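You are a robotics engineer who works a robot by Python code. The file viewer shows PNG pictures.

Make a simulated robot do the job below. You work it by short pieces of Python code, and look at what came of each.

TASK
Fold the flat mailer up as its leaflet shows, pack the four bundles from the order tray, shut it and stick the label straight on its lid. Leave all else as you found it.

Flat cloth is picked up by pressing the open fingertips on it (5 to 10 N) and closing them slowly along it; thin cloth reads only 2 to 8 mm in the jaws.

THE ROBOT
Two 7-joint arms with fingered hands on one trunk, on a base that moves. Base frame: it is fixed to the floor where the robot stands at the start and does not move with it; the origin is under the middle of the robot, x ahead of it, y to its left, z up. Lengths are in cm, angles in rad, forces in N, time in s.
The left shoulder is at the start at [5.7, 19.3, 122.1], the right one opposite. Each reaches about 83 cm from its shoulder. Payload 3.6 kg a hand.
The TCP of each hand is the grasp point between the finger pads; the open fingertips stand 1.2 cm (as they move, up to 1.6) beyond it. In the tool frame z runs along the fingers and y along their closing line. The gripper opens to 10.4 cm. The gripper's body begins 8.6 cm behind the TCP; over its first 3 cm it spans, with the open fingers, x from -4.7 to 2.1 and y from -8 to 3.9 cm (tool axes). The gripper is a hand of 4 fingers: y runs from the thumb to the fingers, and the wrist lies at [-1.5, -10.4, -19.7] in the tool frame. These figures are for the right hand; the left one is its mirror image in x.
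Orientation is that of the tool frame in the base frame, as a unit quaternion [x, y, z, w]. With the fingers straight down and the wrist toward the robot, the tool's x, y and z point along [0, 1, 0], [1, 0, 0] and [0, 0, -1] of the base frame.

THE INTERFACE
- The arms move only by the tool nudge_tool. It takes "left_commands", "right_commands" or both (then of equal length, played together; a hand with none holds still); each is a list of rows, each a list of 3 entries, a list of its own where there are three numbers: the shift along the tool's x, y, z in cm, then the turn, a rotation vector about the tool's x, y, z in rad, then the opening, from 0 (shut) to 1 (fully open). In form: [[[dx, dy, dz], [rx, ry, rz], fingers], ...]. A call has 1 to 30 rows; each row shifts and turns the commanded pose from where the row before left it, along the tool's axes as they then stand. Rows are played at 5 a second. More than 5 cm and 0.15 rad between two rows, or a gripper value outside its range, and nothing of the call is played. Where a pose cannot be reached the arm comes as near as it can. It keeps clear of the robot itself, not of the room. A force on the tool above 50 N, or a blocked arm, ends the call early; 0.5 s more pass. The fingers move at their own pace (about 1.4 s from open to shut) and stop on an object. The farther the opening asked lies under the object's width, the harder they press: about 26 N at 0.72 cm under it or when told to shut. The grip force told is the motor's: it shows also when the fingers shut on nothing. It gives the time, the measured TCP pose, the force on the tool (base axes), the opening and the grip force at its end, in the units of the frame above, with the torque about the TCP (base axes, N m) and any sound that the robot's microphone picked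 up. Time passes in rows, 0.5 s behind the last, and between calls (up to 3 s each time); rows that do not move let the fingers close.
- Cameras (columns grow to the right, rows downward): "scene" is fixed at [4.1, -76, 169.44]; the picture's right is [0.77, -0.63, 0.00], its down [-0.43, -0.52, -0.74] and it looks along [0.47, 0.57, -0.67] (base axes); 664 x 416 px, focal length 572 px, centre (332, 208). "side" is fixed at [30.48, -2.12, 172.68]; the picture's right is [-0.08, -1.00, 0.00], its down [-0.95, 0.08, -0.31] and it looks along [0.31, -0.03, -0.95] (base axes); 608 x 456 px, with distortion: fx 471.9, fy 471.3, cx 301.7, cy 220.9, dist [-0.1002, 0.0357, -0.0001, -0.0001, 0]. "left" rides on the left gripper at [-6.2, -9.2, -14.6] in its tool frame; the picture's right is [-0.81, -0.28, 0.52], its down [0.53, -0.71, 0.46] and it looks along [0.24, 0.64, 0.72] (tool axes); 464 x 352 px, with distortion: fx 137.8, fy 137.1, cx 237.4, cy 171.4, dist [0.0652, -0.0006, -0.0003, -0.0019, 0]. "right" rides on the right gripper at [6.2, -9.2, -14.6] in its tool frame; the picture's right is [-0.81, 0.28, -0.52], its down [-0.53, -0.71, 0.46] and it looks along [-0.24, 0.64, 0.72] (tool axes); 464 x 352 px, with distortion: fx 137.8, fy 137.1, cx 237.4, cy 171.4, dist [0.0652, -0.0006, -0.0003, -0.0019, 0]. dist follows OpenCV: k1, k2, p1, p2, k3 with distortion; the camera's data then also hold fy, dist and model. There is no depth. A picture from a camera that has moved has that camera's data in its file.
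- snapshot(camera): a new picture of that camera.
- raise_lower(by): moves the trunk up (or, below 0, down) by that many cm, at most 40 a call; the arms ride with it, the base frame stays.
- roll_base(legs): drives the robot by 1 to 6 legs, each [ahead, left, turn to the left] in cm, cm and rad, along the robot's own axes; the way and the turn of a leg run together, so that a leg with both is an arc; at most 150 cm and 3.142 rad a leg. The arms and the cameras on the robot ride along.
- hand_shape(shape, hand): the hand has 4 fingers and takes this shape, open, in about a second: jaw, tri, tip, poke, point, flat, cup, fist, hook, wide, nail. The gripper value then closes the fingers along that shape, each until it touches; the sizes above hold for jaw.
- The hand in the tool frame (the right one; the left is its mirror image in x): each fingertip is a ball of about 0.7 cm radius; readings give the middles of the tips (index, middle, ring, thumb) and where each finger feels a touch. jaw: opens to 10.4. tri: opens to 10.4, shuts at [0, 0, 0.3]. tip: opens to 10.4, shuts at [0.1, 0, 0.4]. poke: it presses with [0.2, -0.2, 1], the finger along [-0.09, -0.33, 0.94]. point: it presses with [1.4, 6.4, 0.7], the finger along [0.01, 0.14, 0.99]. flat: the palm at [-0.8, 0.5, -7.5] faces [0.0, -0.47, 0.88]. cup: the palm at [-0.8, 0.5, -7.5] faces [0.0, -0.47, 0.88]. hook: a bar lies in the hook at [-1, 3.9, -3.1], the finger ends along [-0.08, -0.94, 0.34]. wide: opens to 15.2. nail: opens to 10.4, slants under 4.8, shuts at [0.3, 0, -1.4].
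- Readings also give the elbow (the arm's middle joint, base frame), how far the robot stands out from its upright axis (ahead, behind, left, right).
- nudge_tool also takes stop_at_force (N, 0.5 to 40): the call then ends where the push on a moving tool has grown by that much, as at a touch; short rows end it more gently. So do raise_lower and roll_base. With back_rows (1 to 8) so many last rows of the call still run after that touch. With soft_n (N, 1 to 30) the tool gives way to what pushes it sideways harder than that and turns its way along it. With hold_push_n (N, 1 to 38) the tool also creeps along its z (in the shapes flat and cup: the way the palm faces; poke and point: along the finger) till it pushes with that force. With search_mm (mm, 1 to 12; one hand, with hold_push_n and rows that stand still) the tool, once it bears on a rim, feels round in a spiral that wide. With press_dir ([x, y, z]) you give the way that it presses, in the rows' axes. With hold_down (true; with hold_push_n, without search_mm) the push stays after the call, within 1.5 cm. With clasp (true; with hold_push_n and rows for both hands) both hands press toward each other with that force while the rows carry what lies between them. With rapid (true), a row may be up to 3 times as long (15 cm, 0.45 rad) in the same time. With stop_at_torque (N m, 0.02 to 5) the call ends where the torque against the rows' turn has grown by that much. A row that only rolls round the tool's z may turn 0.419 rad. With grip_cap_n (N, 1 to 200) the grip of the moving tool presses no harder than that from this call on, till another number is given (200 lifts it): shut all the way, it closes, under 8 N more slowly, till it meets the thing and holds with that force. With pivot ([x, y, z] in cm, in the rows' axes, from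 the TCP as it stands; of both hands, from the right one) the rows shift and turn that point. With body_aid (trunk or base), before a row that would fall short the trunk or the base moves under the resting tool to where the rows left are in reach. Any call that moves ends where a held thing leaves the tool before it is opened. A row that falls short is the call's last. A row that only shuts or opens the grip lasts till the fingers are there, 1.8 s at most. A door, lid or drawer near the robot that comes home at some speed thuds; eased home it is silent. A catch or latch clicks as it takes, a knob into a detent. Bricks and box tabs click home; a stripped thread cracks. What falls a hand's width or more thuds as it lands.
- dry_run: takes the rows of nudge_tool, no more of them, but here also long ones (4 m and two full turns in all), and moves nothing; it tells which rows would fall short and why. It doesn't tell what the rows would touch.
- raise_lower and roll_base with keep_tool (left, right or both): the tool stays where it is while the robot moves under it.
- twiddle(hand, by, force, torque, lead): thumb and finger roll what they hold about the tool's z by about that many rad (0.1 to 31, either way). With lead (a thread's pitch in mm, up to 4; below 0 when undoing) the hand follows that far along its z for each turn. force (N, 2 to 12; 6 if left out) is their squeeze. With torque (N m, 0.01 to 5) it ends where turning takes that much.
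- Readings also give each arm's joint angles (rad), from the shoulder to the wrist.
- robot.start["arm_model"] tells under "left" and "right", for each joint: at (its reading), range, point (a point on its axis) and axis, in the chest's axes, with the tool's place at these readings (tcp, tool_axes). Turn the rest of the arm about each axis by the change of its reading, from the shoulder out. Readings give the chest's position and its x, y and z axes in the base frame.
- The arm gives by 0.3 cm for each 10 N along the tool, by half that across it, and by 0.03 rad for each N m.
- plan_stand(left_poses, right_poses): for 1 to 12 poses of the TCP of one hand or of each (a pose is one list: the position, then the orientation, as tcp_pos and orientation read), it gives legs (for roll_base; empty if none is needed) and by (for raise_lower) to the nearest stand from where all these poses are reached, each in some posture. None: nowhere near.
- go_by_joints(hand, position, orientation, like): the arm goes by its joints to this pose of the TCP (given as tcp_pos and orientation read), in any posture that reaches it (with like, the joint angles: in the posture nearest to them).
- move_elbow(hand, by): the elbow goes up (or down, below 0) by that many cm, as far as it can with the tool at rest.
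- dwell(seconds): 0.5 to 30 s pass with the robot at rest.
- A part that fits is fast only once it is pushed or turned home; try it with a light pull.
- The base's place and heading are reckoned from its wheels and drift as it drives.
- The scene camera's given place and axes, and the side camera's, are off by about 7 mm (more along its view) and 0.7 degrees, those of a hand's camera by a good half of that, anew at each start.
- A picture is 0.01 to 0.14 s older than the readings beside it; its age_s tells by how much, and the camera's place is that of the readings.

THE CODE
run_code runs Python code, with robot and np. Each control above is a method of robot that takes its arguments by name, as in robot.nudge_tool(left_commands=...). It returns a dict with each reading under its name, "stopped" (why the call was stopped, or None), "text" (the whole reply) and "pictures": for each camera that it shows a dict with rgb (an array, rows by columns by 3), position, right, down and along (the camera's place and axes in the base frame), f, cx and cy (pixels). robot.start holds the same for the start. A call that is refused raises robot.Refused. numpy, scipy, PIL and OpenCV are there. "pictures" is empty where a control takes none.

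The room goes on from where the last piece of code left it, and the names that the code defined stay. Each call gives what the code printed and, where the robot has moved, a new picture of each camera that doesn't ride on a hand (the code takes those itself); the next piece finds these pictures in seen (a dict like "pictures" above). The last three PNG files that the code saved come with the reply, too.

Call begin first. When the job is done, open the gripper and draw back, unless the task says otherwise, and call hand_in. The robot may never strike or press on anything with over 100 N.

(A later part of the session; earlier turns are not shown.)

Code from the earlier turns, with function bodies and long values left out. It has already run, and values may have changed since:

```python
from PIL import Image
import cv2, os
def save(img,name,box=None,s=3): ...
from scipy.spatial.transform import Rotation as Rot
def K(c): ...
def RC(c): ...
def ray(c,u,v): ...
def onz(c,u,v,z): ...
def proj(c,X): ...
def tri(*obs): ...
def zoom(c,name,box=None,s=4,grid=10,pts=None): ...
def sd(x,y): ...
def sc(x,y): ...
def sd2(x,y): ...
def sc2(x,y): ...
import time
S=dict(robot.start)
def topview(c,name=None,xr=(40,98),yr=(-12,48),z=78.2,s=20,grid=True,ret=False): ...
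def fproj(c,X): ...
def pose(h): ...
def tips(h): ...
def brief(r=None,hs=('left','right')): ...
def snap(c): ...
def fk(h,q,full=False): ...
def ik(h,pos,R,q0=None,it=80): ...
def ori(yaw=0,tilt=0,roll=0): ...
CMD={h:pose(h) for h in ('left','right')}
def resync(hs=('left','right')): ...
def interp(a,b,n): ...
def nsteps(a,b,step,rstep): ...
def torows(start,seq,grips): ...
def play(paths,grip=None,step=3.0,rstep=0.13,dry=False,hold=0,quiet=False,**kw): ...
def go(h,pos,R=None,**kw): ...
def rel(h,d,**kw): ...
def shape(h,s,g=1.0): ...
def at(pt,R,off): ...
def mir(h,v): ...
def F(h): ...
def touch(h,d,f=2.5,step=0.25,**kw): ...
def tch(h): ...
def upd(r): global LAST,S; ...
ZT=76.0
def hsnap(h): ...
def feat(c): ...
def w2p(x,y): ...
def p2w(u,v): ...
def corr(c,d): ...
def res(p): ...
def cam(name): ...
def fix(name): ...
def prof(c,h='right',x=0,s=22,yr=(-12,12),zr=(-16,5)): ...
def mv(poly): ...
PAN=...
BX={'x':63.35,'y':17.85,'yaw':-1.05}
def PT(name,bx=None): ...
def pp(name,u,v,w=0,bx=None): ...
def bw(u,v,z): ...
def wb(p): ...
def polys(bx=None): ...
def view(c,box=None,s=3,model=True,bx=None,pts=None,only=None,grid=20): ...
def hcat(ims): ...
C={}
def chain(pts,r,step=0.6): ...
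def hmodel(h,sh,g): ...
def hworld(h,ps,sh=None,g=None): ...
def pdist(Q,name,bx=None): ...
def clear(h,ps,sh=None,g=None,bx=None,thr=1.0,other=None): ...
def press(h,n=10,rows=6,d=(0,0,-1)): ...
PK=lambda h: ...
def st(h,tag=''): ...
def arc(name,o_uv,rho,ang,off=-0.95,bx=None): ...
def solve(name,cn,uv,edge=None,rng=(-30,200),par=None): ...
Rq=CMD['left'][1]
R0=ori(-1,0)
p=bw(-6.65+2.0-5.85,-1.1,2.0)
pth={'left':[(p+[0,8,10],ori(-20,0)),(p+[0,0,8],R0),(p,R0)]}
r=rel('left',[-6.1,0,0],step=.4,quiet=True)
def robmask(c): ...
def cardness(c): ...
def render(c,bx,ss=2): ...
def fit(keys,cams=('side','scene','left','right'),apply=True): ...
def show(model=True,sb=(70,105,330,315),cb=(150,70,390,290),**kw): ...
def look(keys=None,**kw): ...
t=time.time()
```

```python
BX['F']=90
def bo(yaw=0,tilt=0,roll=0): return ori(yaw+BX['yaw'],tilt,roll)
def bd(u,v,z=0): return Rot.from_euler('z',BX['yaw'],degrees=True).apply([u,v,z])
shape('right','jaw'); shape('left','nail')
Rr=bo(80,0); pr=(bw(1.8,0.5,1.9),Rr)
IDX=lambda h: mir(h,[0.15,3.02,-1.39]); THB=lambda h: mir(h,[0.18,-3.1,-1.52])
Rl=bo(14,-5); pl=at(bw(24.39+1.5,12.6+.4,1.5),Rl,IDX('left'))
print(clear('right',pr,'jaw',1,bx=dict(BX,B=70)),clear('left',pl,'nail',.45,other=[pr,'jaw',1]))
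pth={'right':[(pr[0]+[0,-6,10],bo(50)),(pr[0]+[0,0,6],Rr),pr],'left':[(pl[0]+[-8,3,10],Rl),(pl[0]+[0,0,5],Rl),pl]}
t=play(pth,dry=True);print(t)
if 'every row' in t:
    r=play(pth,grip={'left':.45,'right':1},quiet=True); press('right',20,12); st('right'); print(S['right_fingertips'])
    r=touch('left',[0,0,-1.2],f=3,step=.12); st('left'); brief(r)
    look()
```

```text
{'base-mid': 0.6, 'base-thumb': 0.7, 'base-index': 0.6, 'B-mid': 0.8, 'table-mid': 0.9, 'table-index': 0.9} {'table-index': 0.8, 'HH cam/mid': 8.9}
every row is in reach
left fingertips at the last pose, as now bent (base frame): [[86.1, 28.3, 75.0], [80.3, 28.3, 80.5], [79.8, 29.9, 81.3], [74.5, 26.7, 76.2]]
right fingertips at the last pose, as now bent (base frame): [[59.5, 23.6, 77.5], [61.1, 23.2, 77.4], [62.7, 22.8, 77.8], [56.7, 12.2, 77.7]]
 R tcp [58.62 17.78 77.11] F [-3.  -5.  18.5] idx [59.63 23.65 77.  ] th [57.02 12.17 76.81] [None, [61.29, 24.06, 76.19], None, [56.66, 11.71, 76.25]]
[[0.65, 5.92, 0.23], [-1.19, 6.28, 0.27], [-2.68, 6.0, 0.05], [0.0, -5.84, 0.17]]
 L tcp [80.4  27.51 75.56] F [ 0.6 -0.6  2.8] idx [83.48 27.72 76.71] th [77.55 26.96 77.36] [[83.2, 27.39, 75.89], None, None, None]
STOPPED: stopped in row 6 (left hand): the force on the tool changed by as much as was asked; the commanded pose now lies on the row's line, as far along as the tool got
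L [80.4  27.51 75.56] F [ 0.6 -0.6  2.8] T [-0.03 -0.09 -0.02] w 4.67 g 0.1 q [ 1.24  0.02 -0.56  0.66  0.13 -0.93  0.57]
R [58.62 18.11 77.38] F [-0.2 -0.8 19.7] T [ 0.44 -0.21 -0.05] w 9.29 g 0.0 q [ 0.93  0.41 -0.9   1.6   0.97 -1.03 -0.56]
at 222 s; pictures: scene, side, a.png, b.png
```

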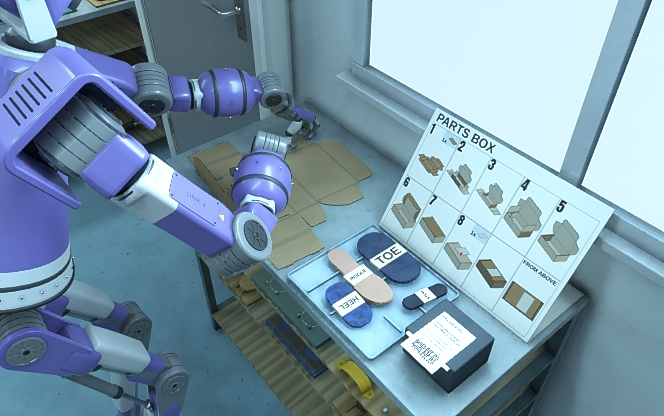

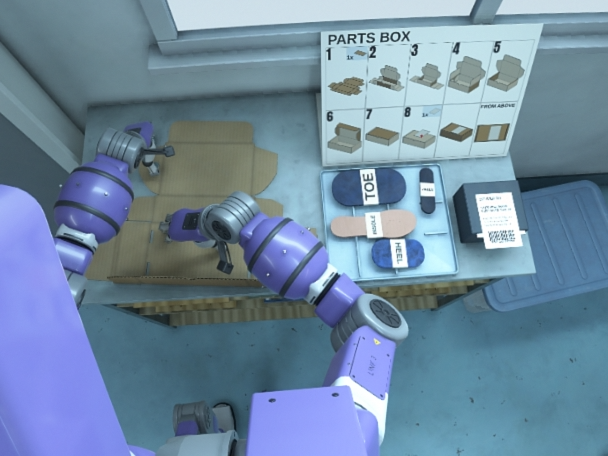

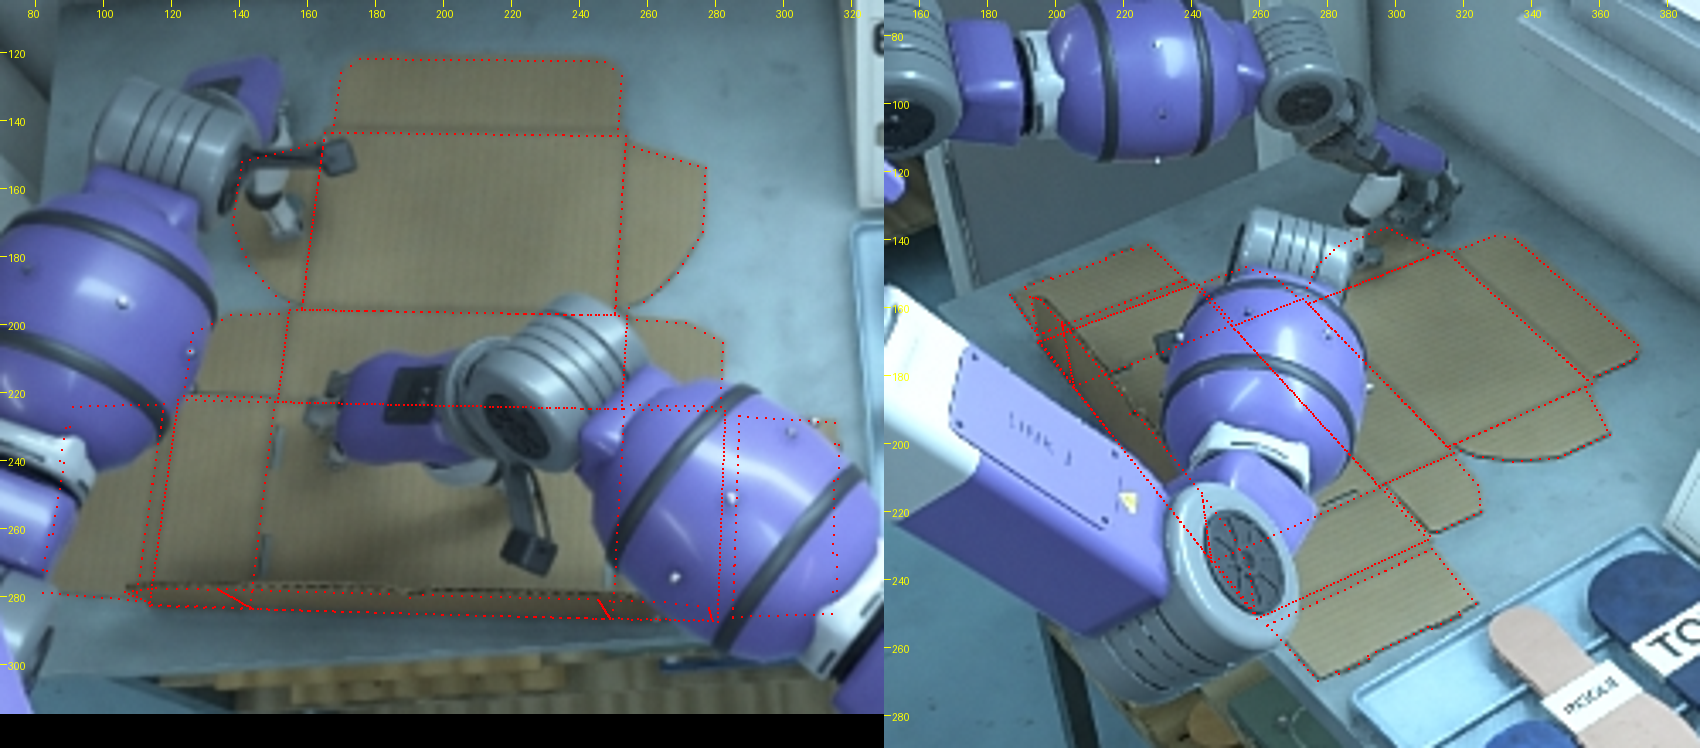

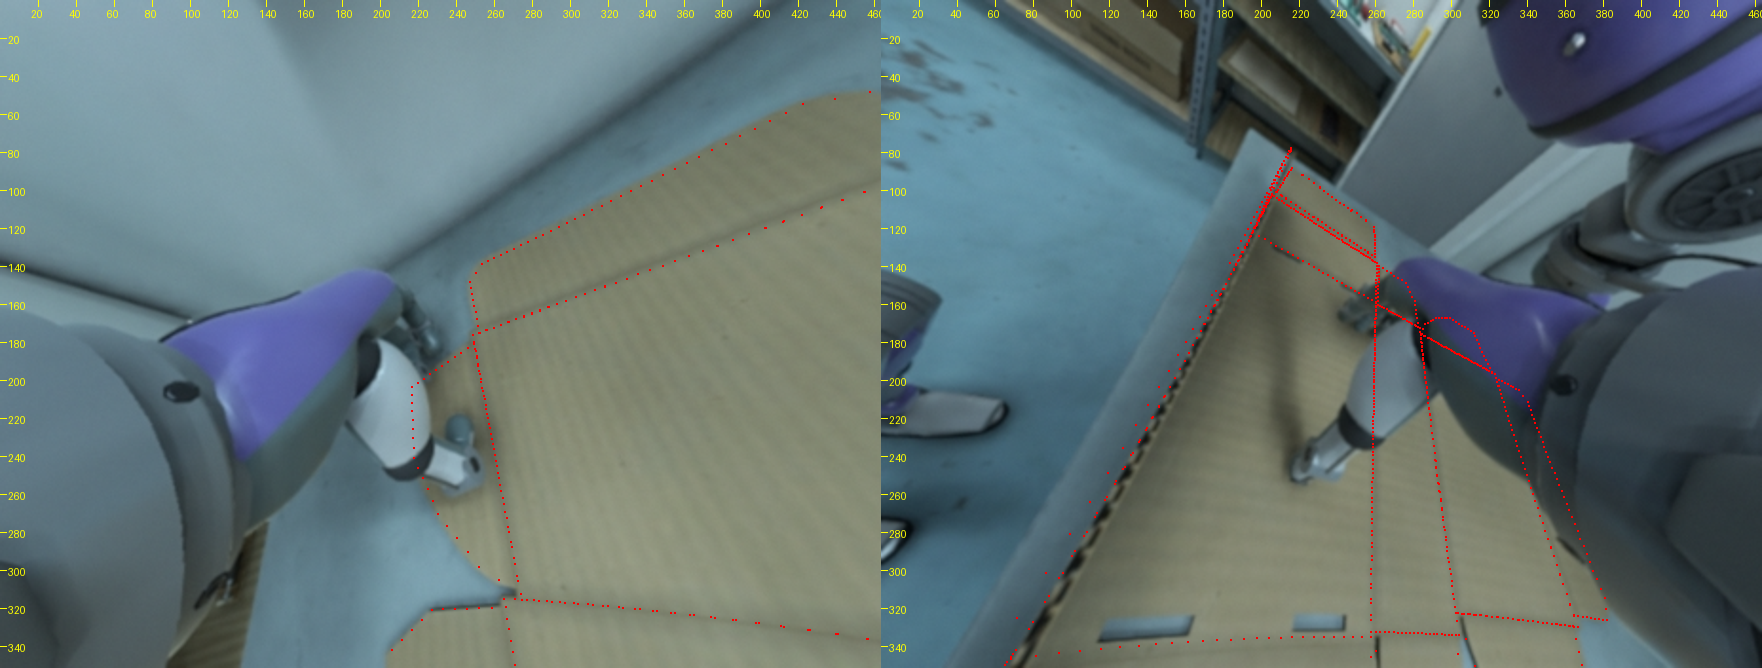

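```python
nd=bd(-.97,-.24)
for i in range(12):
    r=rel('left',nd*0.15,step=.15,hold=1,quiet=True); st('left',i)
    if F('left')@nd<-7: break
for i in range(6):
    e=(7+F('left')@nd)*0.02
    r=rel('left',nd*np.clip(e,-.1,.1)+[0,0,0.25],step=.13,hold=1,quiet=True); st('left',i)
st('right'); look()
```

```text
0 L tcp [80.17 27.41 75.65] F [ 0.1 -0.2  2.8] idx [83.34 27.73 76.77] th [77.32 26.85 77.44] [[83.06, 27.36, 76.01], None, None, None]
1 L tcp [80.22 27.51 75.68] F [1.5 1.1 3.4] idx [83.53 27.84 76.74] th [77.36 26.96 77.47] [[83.18, 27.46, 76.01], None, None, None]
2 L tcp [79.98 27.39 75.73] F [0.6 0.4 1.8] idx [83.09 27.75 76.86] th [77.13 26.83 77.52] [[82.74, 27.31, 76.12], None, None, None]
3 L tcp [79.62 27.44 75.64] F [ 0.5 -0.1  2.8] idx [82.84 27.75 76.68] th [76.77 26.88 77.43] [[82.51, 27.29, 75.96], None, None, None]
4 L tcp [79.49 27.24 75.59] F [1.5 0.9 4.1] idx [82.71 27.55 76.63] th [76.64 26.68 77.38] [[82.36, 27.1, 75.93], None, None, None]
5 L tcp [79.4  27.33 75.57] F [2.7 0.  1.1] idx [82.71 27.65 76.72] th [76.55 26.78 77.36] [[82.23, 27.53, 76.18], None, None, None]
6 L tcp [79.45 27.15 75.75] F [3.8 1.  1.9] idx [82.76 27.47 76.9 ] th [76.6  26.6  77.55] [[82.45, 27.44, 76.26], None, None, None]
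7 L tcp [79.23 27.31 75.71] F [6.8 0.9 2.6] idx [82.43 27.63 76.81] th [76.37 26.76 77.5 ] [[82.05, 27.53, 76.25], None, None, None]
8 L tcp [79.23 27.21 75.73] F [9.3 2.4 2.5] idx [82.67 27.51 76.9 ] th [76.37 26.66 77.52] [[82.24, 27.66, 76.28], None, None, None]
0 L tcp [79.22 27.38 75.93] F [8.2 1.  0.3] idx [82.35 27.66 77.05] th [76.37 26.82 77.73] [[81.92, 27.61, 76.35], None, None, None]
1 L tcp [79.11 27.47 76.16] F [ 8.3  2.7 -0.1] idx [82.24 27.75 77.28] th [76.26 26.91 77.96] [[81.83, 27.67, 76.53], None, None, None]
2 L tcp [79.14 27.4  76.32] F [ 7.4  1.6 -0.7] idx [82.27 27.67 77.44] th [76.29 26.84 78.12] [[81.87, 27.69, 76.78], None, None, None]
3 L tcp [79.12 27.38 76.45] F [ 5.8  3.1 -0.5] idx [82.25 27.65 77.57] th [76.27 26.82 78.25] [[81.93, 27.55, 76.93], None, None, None]
4 L tcp [79.17 27.5  76.71] F [ 5.2  1.1 -0.4] idx [82.29 27.77 77.84] th [76.32 26.94 78.5 ] [[81.94, 27.56, 77.2], None, None, None]
5 L tcp [79.11 27.24 77.14] F [ 6.2  1.5 -0.2] idx [82.22 27.52 78.27] th [76.26 26.68 78.93] [[81.98, 27.32, 77.57], None, None, None]
 R tcp [58.58 17.98 77.25] F [-4.1 -2.5 20.6] idx [59.55 23.86 77.19] th [56.9  12.58 76.85] [None, [61.03, 23.78, 76.34], None, [56.55, 12.07, 76.31]]
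at 243 s; pictures: scene, side, a.png, b.png
```

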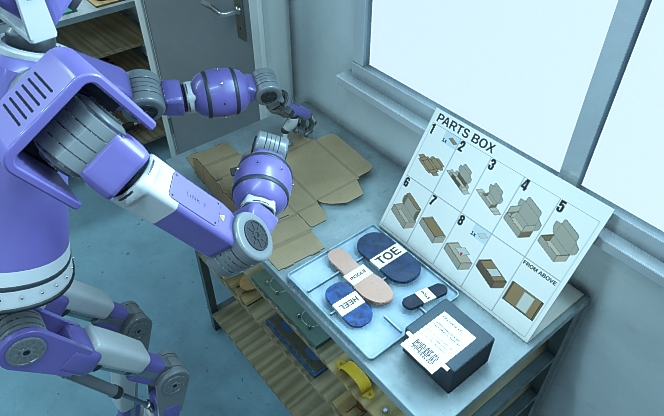

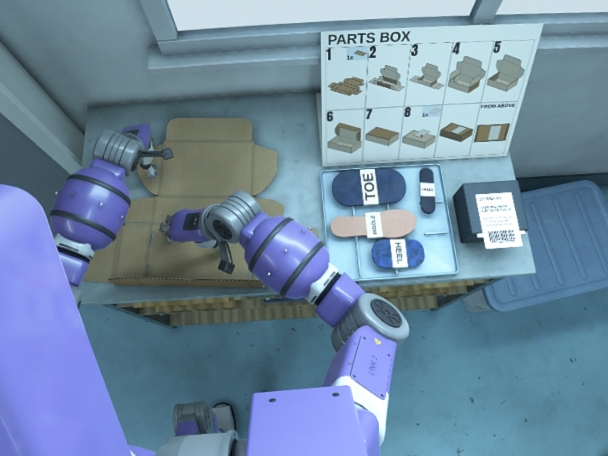

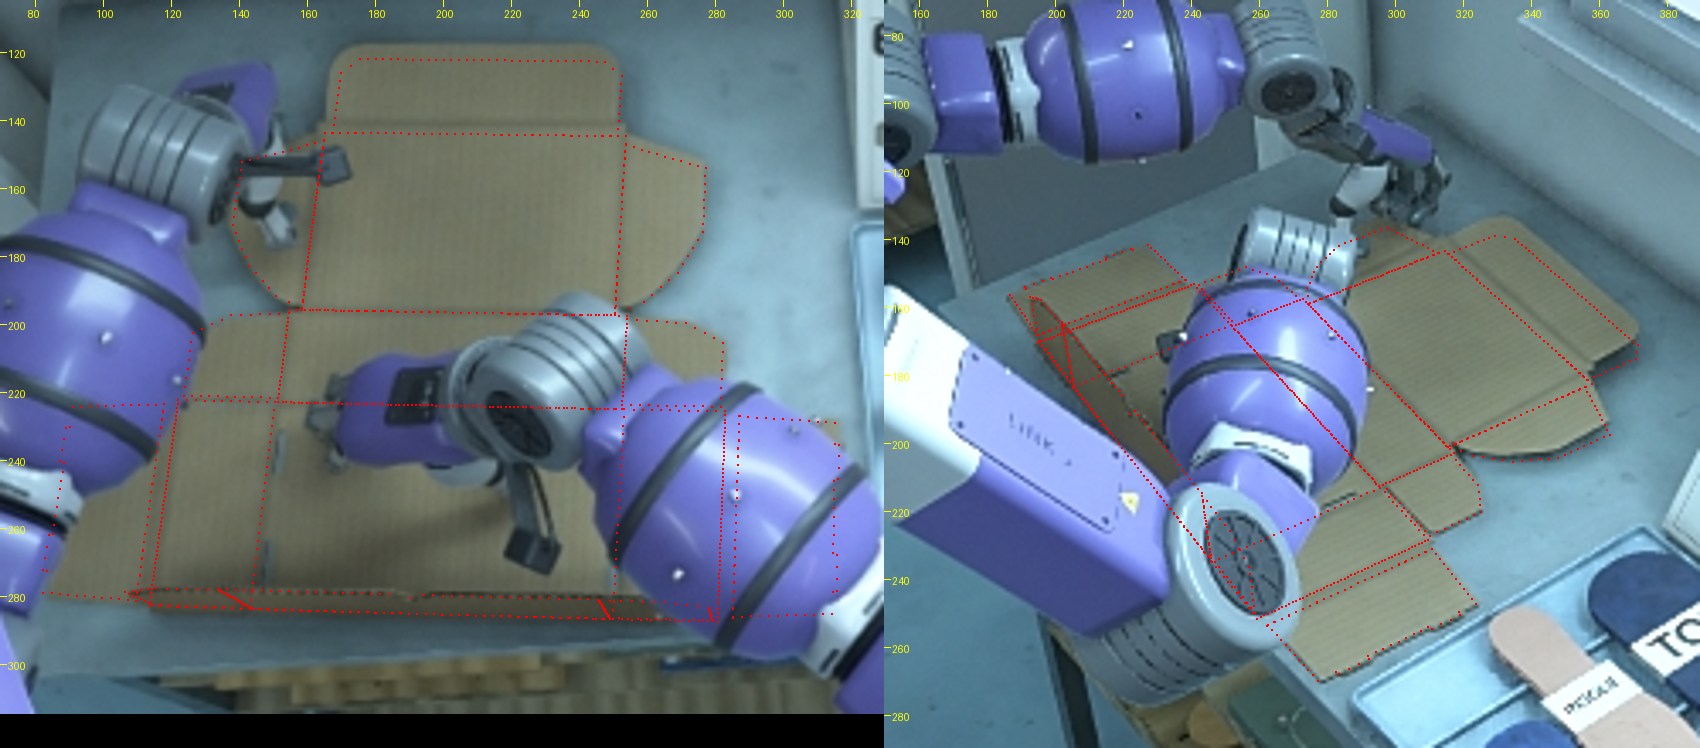

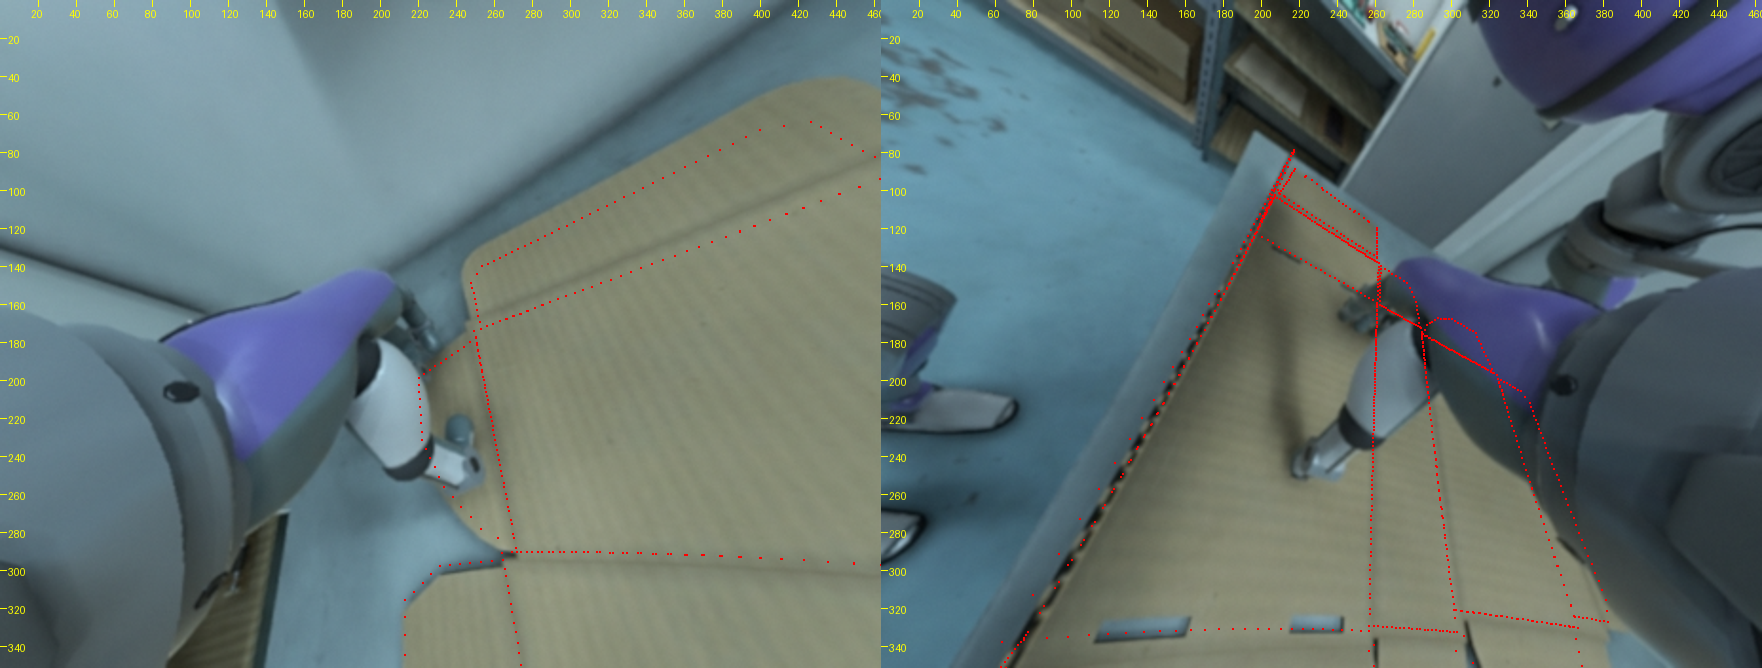

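```python
def hingept(name,b=0): 
    _,hp,o,_=PAN[name]; uv=np.array(hp,float)+np.array([abs(o[1]),abs(o[0])])*b; return pp(PAN[name][0],*uv)
Hh=hingept('B',12.6)
for i in range(16):
    c=tips('left')[0]+bd(-.45,0,-.65); rad=c-Hh; rad-=bd(0,1)*(rad@bd(0,1)); rho=np.linalg.norm(rad); rad/=rho; tan=np.cross(rad,bd(0,1))
    fr=F('left')@rad
    r=rel('left',-rad*np.clip((7-fr)*0.03,-.12,.15)+tan*0.5-rad*.02,step=.2,quiet=True)
    print(i,'ang',round(np.degrees(np.arcsin(rad[2])),1),'rho',round(rho,2),'Fr',round(F('left')@rad,1),'Ft',round(F('left')@tan,1),tch('left'))
    if F('left')@rad<1.5: break
BX['B']=20;BX['Lid']=12
look(['B','Lid','x','y','yaw'])
```

```text
0 ang 4.8 rho 17.44 Fr 5.6 Ft -0.6 [[81.93, 27.37, 78.06], None, None, None]
1 ang 6.2 rho 17.46 Fr 5.1 Ft 0.2 [[81.81, 27.34, 78.5], None, None, None]
2 ang 7.6 rho 17.42 Fr 7.0 Ft -0.4 [[81.78, 27.34, 78.98], None, None, None]
3 ang 9.5 rho 17.36 Fr 7.4 Ft -0.4 [[81.67, 27.15, 79.38], None, None, None]
4 ang 10.8 rho 17.43 Fr 9.0 Ft -0.5 [[81.46, 27.43, 79.99], None, None, None]
5 ang 13.1 rho 17.31 Fr 6.9 Ft -2.0 [[81.52, 27.41, 80.38], None, None, None]
6 ang 14.4 rho 17.39 Fr 6.3 Ft -1.1 [[81.27, 27.54, 80.94], None, None, None]
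7 ang 16.3 rho 17.41 Fr 6.8 Ft -1.0 [[81.01, 27.52, 81.39], None, None, None]
8 ang 17.8 rho 17.34 Fr 5.3 Ft -2.0 [[80.95, 27.57, 81.85], None, None, None]
9 ang 19.8 rho 17.45 Fr 6.1 Ft -1.3 [[80.83, 27.44, 82.34], None, None, None]
10 ang 21.3 rho 17.5 Fr 8.5 Ft -1.1 [[80.58, 27.62, 82.81], None, None, None]
11 ang 23.0 rho 17.49 Fr 6.9 Ft -1.9 [[80.33, 27.48, 83.14], None, None, None]
12 ang 24.5 rho 17.38 Fr 7.6 Ft -1.5 [[80.03, 27.39, 83.7], None, None, None]
13 ang 26.5 rho 17.4 Fr 6.2 Ft -1.3 [[79.62, 27.56, 84.17], None, None, None]
14 ang 28.2 rho 17.14 Fr 7.1 Ft -1.5 [[79.42, 27.6, 84.6], None, None, None]
15 ang 29.9 rho 17.13 Fr 0.6 Ft 0.2 None
fit {'B': -16.94, 'Lid': 28.95, 'x': 56.53, 'y': 17.29, 'yaw': -5.41} +- [0.19 0.29 0.01 0.04 0.07]
at 268 s; pictures: scene, side, a.png, b.png
```

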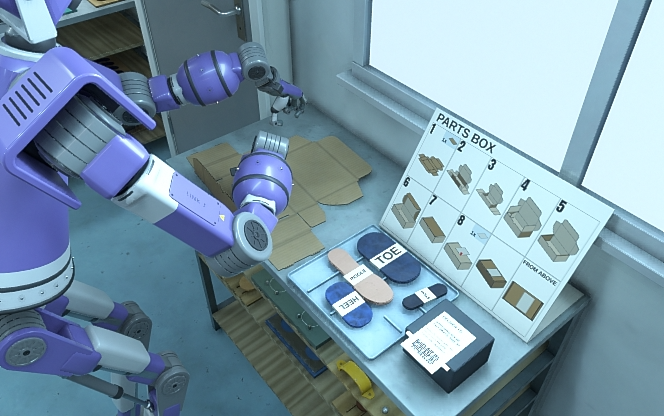

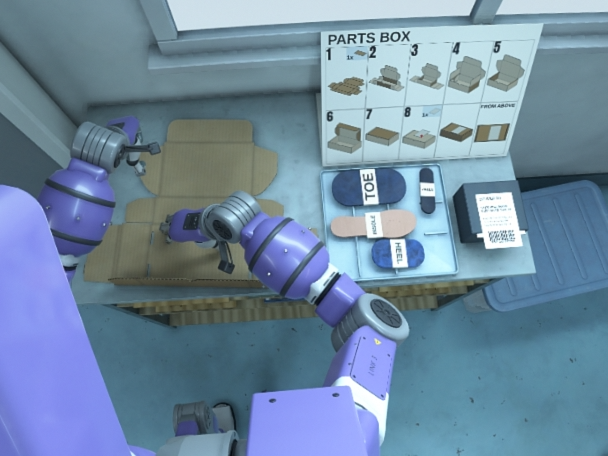

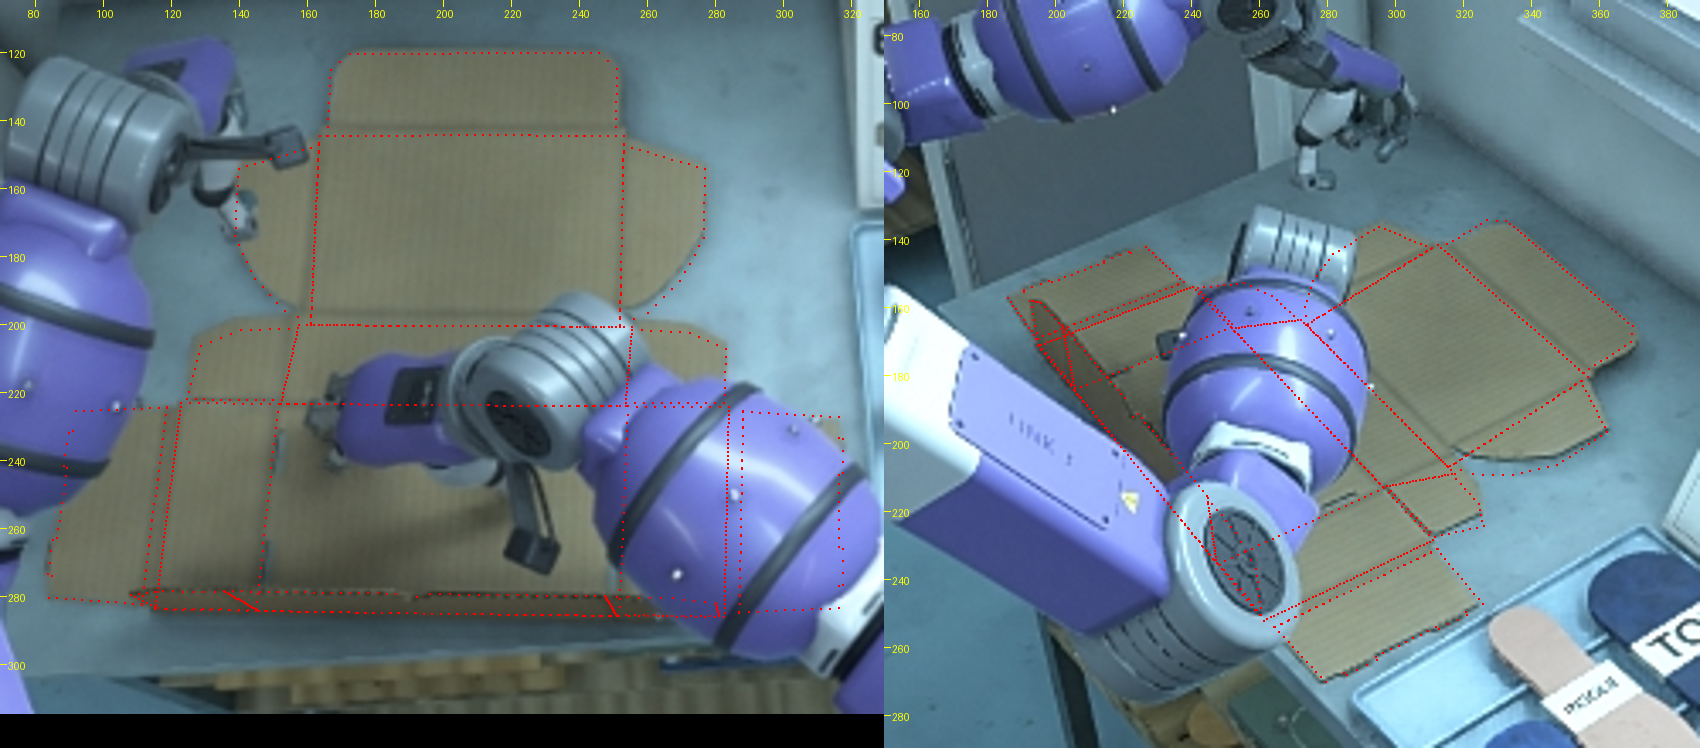

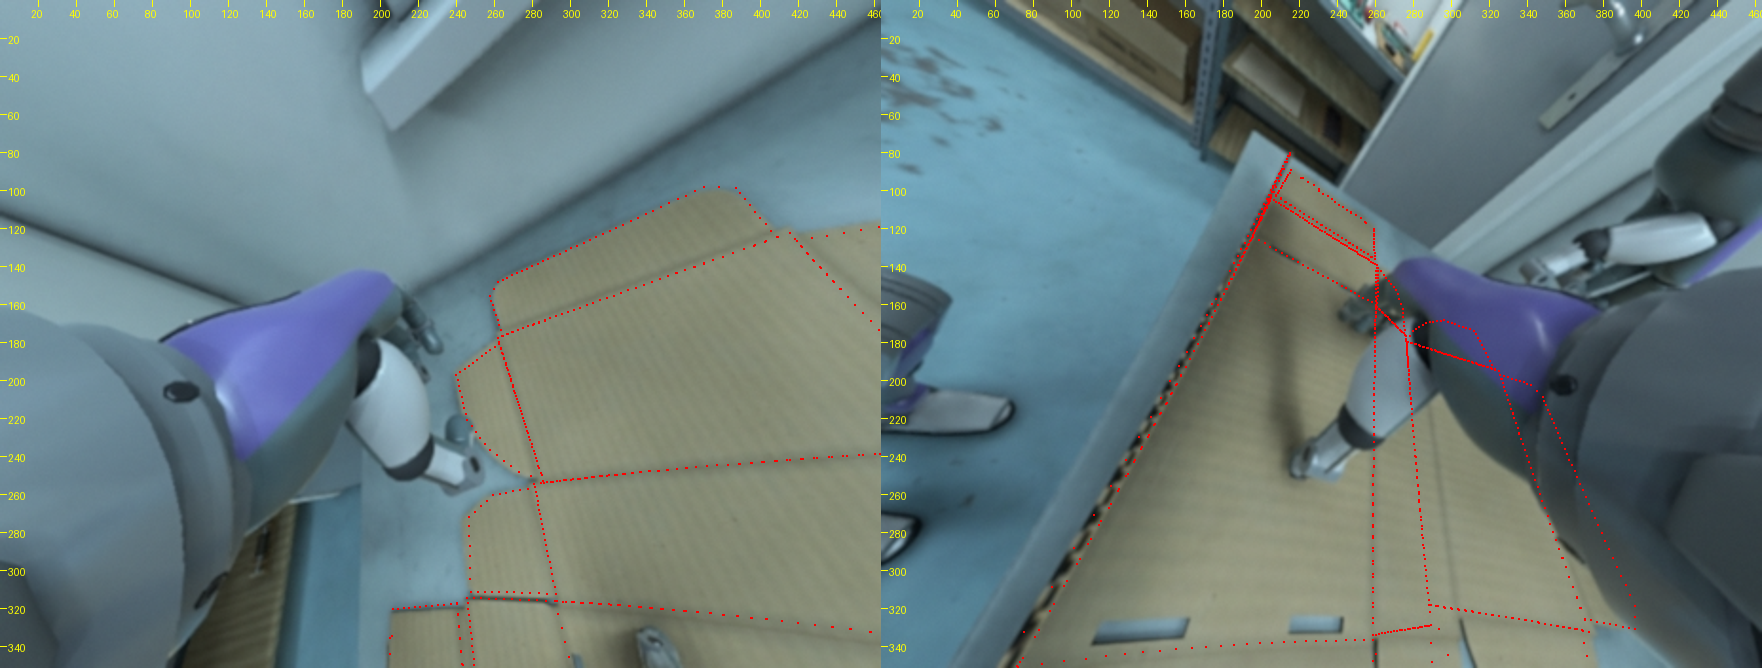

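```python
BX.update(B=0,Lid=3); fit(['x','y','yaw','Lid'])
rel('right',[0,0,1.5],quiet=True); Rr=bo(85,0); go('right',bw(1.5,4.3,3),Rr,quiet=True); go('right',bw(1.5,4.3,1.7),quiet=True); press('right',25,12); st('right')
Rl=bo(14,-5); pl=at(bw(24.39+1.5,12.6+.4,2.2),Rl,IDX('left'))
print(clear('left',pl,other=1))
play({'left':[(pl[0]+[0,0,5],Rl),pl]},quiet=True)
r=touch('left',[0,0,-2],f=3,step=.12); st('left')
nd=bd(-.97,-.24)
for i in range(12):
    r=rel('left',nd*0.15,step=.15,hold=1,quiet=True); st('left',i)
    if F('left')@nd<-9: break
look()
```

```text
fit {'x': 56.48, 'y': 17.2, 'yaw': -5.23, 'Lid': 3.2} +- [0.01 0.04 0.07 0.25]
 R tcp [58.36 21.42 77.15] F [-2.3 -6.2 20. ] idx [58.79 27.32 76.97] th [57.22 15.6  77.  ] [[58.86, 27.34, 76.38], [60.7, 27.72, 76.43], None, [57.26, 15.59, 76.42]]
{'HH cam/palm': 9.2}
 L tcp [80.25 27.49 75.68] F [-0.6 -0.1  1.6] idx [83.41 27.87 76.8 ] th [77.4  26.9  77.48] [[83.21, 27.34, 76.01], None, None, None]
0 L tcp [80.13 27.49 75.7 ] F [0.2 0.7 2.5] idx [83.29 27.87 76.82] th [77.29 26.9  77.5 ] [[82.97, 27.52, 75.99], None, None, [77.61, 27.35, 76.48]]
1 L tcp [80.08 27.36 75.67] F [0.  0.1 2.5] idx [83.17 27.71 76.78] th [77.24 26.75 77.47] [[82.82, 27.37, 76.01], None, None, [77.59, 27.21, 76.47]]
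2 L tcp [79.9  27.29 75.77] F [ 1.2 -0.2  2.5] idx [83.13 27.69 76.88] th [77.06 26.68 77.57] [[82.81, 27.29, 76.09], None, None, [77.34, 27.02, 76.61]]
3 L tcp [79.69 27.32 75.67] F [-0.1 -0.7  2.9] idx [82.92 27.72 76.78] th [76.85 26.72 77.47] [[82.53, 27.27, 76.05], None, None, None]
4 L tcp [79.35 27.35 75.68] F [2.2 0.5 1.7] idx [82.58 27.75 76.79] th [76.51 26.75 77.48] [[82.11, 27.29, 76.11], None, None, [76.83, 27.18, 76.52]]
5 L tcp [79.32 27.3  75.67] F [1.8 1.  2.5] idx [82.41 27.72 76.81] th [76.41 26.73 77.36] [[82.06, 27.43, 76.23], None, None, [76.77, 27.23, 76.45]]
6 L tcp [79.2  27.22 75.58] F [2.1 0.8 3.4] idx [82.48 27.58 76.62] th [76.29 26.65 77.27] [[82.11, 27.33, 76.26], None, None, [76.73, 27.09, 76.44]]
7 L tcp [79.15 27.26 75.77] F [4.9 1.7 1.8] idx [82.43 27.63 76.81] th [76.17 26.71 77.43] [[81.97, 27.52, 76.51], None, None, None]
8 L tcp [79.11 27.26 75.73] F [5.7 1.7 0.8] idx [82.39 27.62 76.77] th [76.14 26.7  77.39] [[81.95, 27.54, 76.4], None, None, None]
9 L tcp [79.   27.23 75.76] F [7.9 1.6 0.3] idx [82.25 27.63 76.73] th [76.02 26.67 77.41] [[81.92, 27.74, 76.45], None, None, None]
10 L tcp [78.96 27.19 75.79] F [12.3  1.5  1. ] idx [82.27 27.58 76.94] th [75.98 26.64 77.44] [[81.83, 27.64, 76.59], None, None, None]
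at 297 s; pictures: scene, side, a.png, b.png
```

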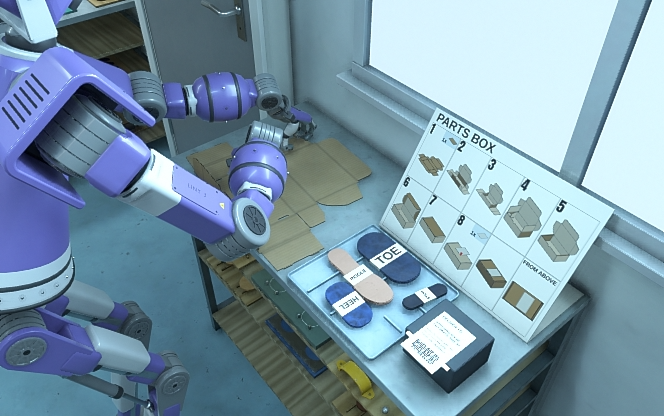

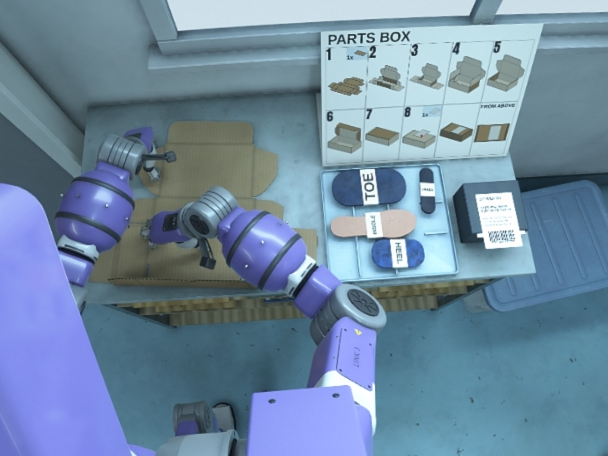

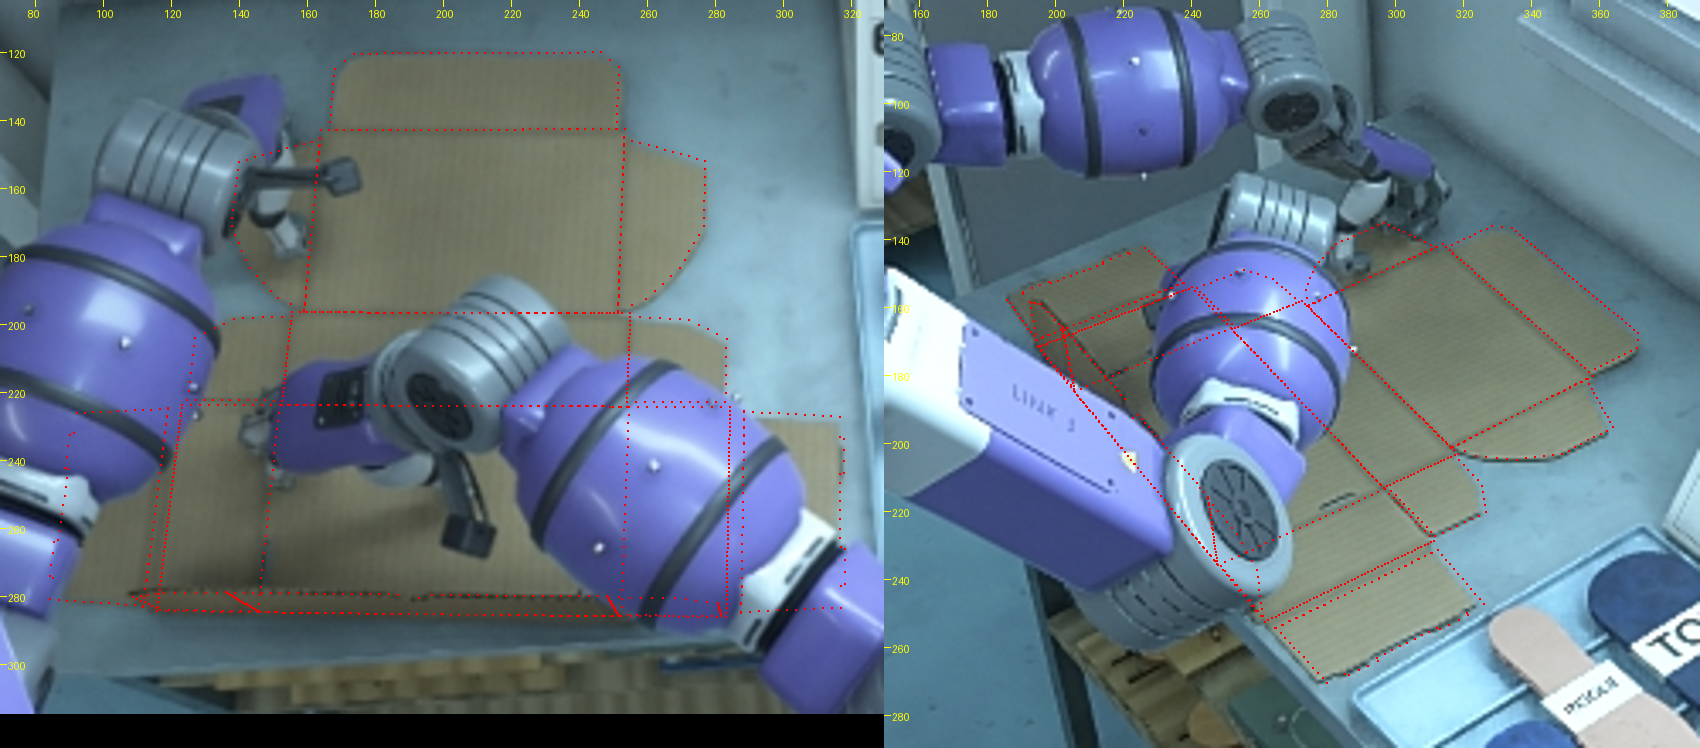

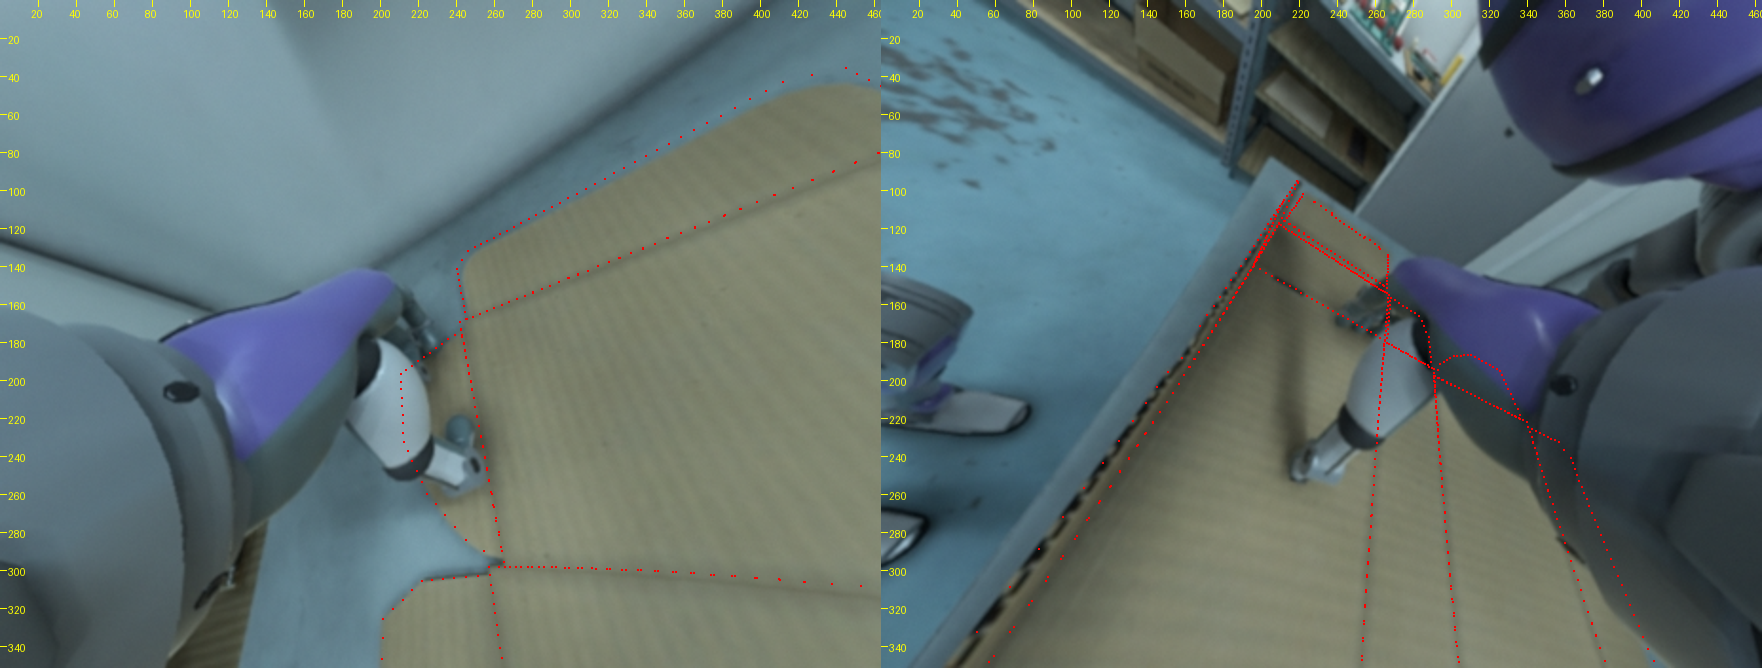

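```python
def edgelift(h,off,Hh,axis,H,amax,da=2.2,follow=0.7,verbose=True):
    """keep pushing a free edge toward its hinge (point Hh, axis so that + raises it) while going round it"""
    tot=0
    while True:
        p,R=CMD[h]; c=p+R.apply(off); cm=pose(h)[0]+pose(h)[1].apply(off)
        rad=cm-Hh; rad-=axis*(rad@axis); rho=np.linalg.norm(rad); rad/=rho; tan=np.cross(axis,rad)
        ang=np.degrees(np.arcsin(rad[2])); fr=F(h)@rad
        if verbose: print('ang %.1f rho %.2f Fr %.1f Ft %.1f'%(ang,rho,fr,F(h)@tan),tch(h))
        if ang>amax or (fr<2 and tot>0) or tot>amax+10: return ang,fr
        Q=Rot.from_rotvec(axis*np.radians(da)); c2=Hh+Q.apply(c-Hh)-rad*np.clip((H-fr)*0.025,-.12,.15)
        R2=Rot.from_rotvec(axis*np.radians(da*follow))*R
        play({h:[at(c2,R2,off)]},step=.2,quiet=True); tot+=da
edgelift('left',mir('left',[.15,2.6,-1.0]),hingept('Lid',12.6),bd(0,-1),11,36)
st('right')
BX['Lid']=33;BX['B']=2
look(['B','Lid','x','y','yaw'])
```

```text
ang 2.1 rho 11.17 Fr 12.1 Ft 0.6 [[81.83, 27.64, 76.59], None, None, None]
ang 3.9 rho 11.26 Fr 13.1 Ft 0.8 [[81.79, 27.73, 76.88], None, None, None]
ang 6.4 rho 11.29 Fr 13.0 Ft -0.4 [[81.73, 27.7, 77.43], None, None, None]
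ang 8.5 rho 11.25 Fr 9.4 Ft -0.4 [[81.74, 27.61, 77.83], None, None, None]
ang 10.5 rho 11.09 Fr 10.8 Ft -0.5 [[81.56, 27.75, 77.98], None, None, None]
ang 12.3 rho 11.24 Fr 9.6 Ft -1.1 [[81.5, 27.78, 78.47], None, None, None]
ang 14.7 rho 11.10 Fr 11.1 Ft -2.6 [[81.38, 27.78, 78.91], None, None, None]
ang 16.7 rho 11.16 Fr 11.4 Ft -2.1 [[81.31, 27.88, 79.35], None, None, None]
ang 18.5 rho 11.28 Fr 10.5 Ft -2.0 [[81.26, 27.73, 79.66], None, None, None]
ang 21.7 rho 11.32 Fr 11.2 Ft -1.9 [[81.12, 27.77, 80.21], None, None, None]
ang 23.3 rho 11.17 Fr 9.8 Ft -1.6 [[80.86, 27.9, 80.48], None, None, None]
ang 26.1 rho 11.26 Fr 11.0 Ft -2.0 [[80.67, 27.73, 81.05], None, None, None]
ang 28.1 rho 11.30 Fr 9.7 Ft -2.1 [[80.51, 27.98, 81.36], None, None, None]
ang 29.7 rho 11.23 Fr 11.2 Ft -3.1 [[80.37, 27.88, 81.73], None, None, None]
ang 32.6 rho 11.22 Fr 12.0 Ft -2.7 [[80.06, 27.8, 82.07], None, None, None]
ang 33.8 rho 11.26 Fr 9.4 Ft -2.3 [[79.94, 27.83, 82.29], None, None, None]
ang 37.3 rho 11.19 Fr 11.1 Ft -2.5 [[79.48, 27.99, 82.9], None, None, None]
 R tcp [58.38 21.75 77.13] F [-2.7 -1.  25.3] idx [58.75 27.18 76.84] th [57.35 15.99 76.94] [[58.61, 27.62, 76.3], [60.5, 27.37, 76.34], None, [56.86, 15.53, 76.27]]
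fit {'B': -5.6, 'Lid': 41.61, 'x': 56.57, 'y': 17.5, 'yaw': -5.61} +- [0.13 0.16 0.01 0.03 0.07]
at 318 s; pictures: scene, side, a.png, b.png
```

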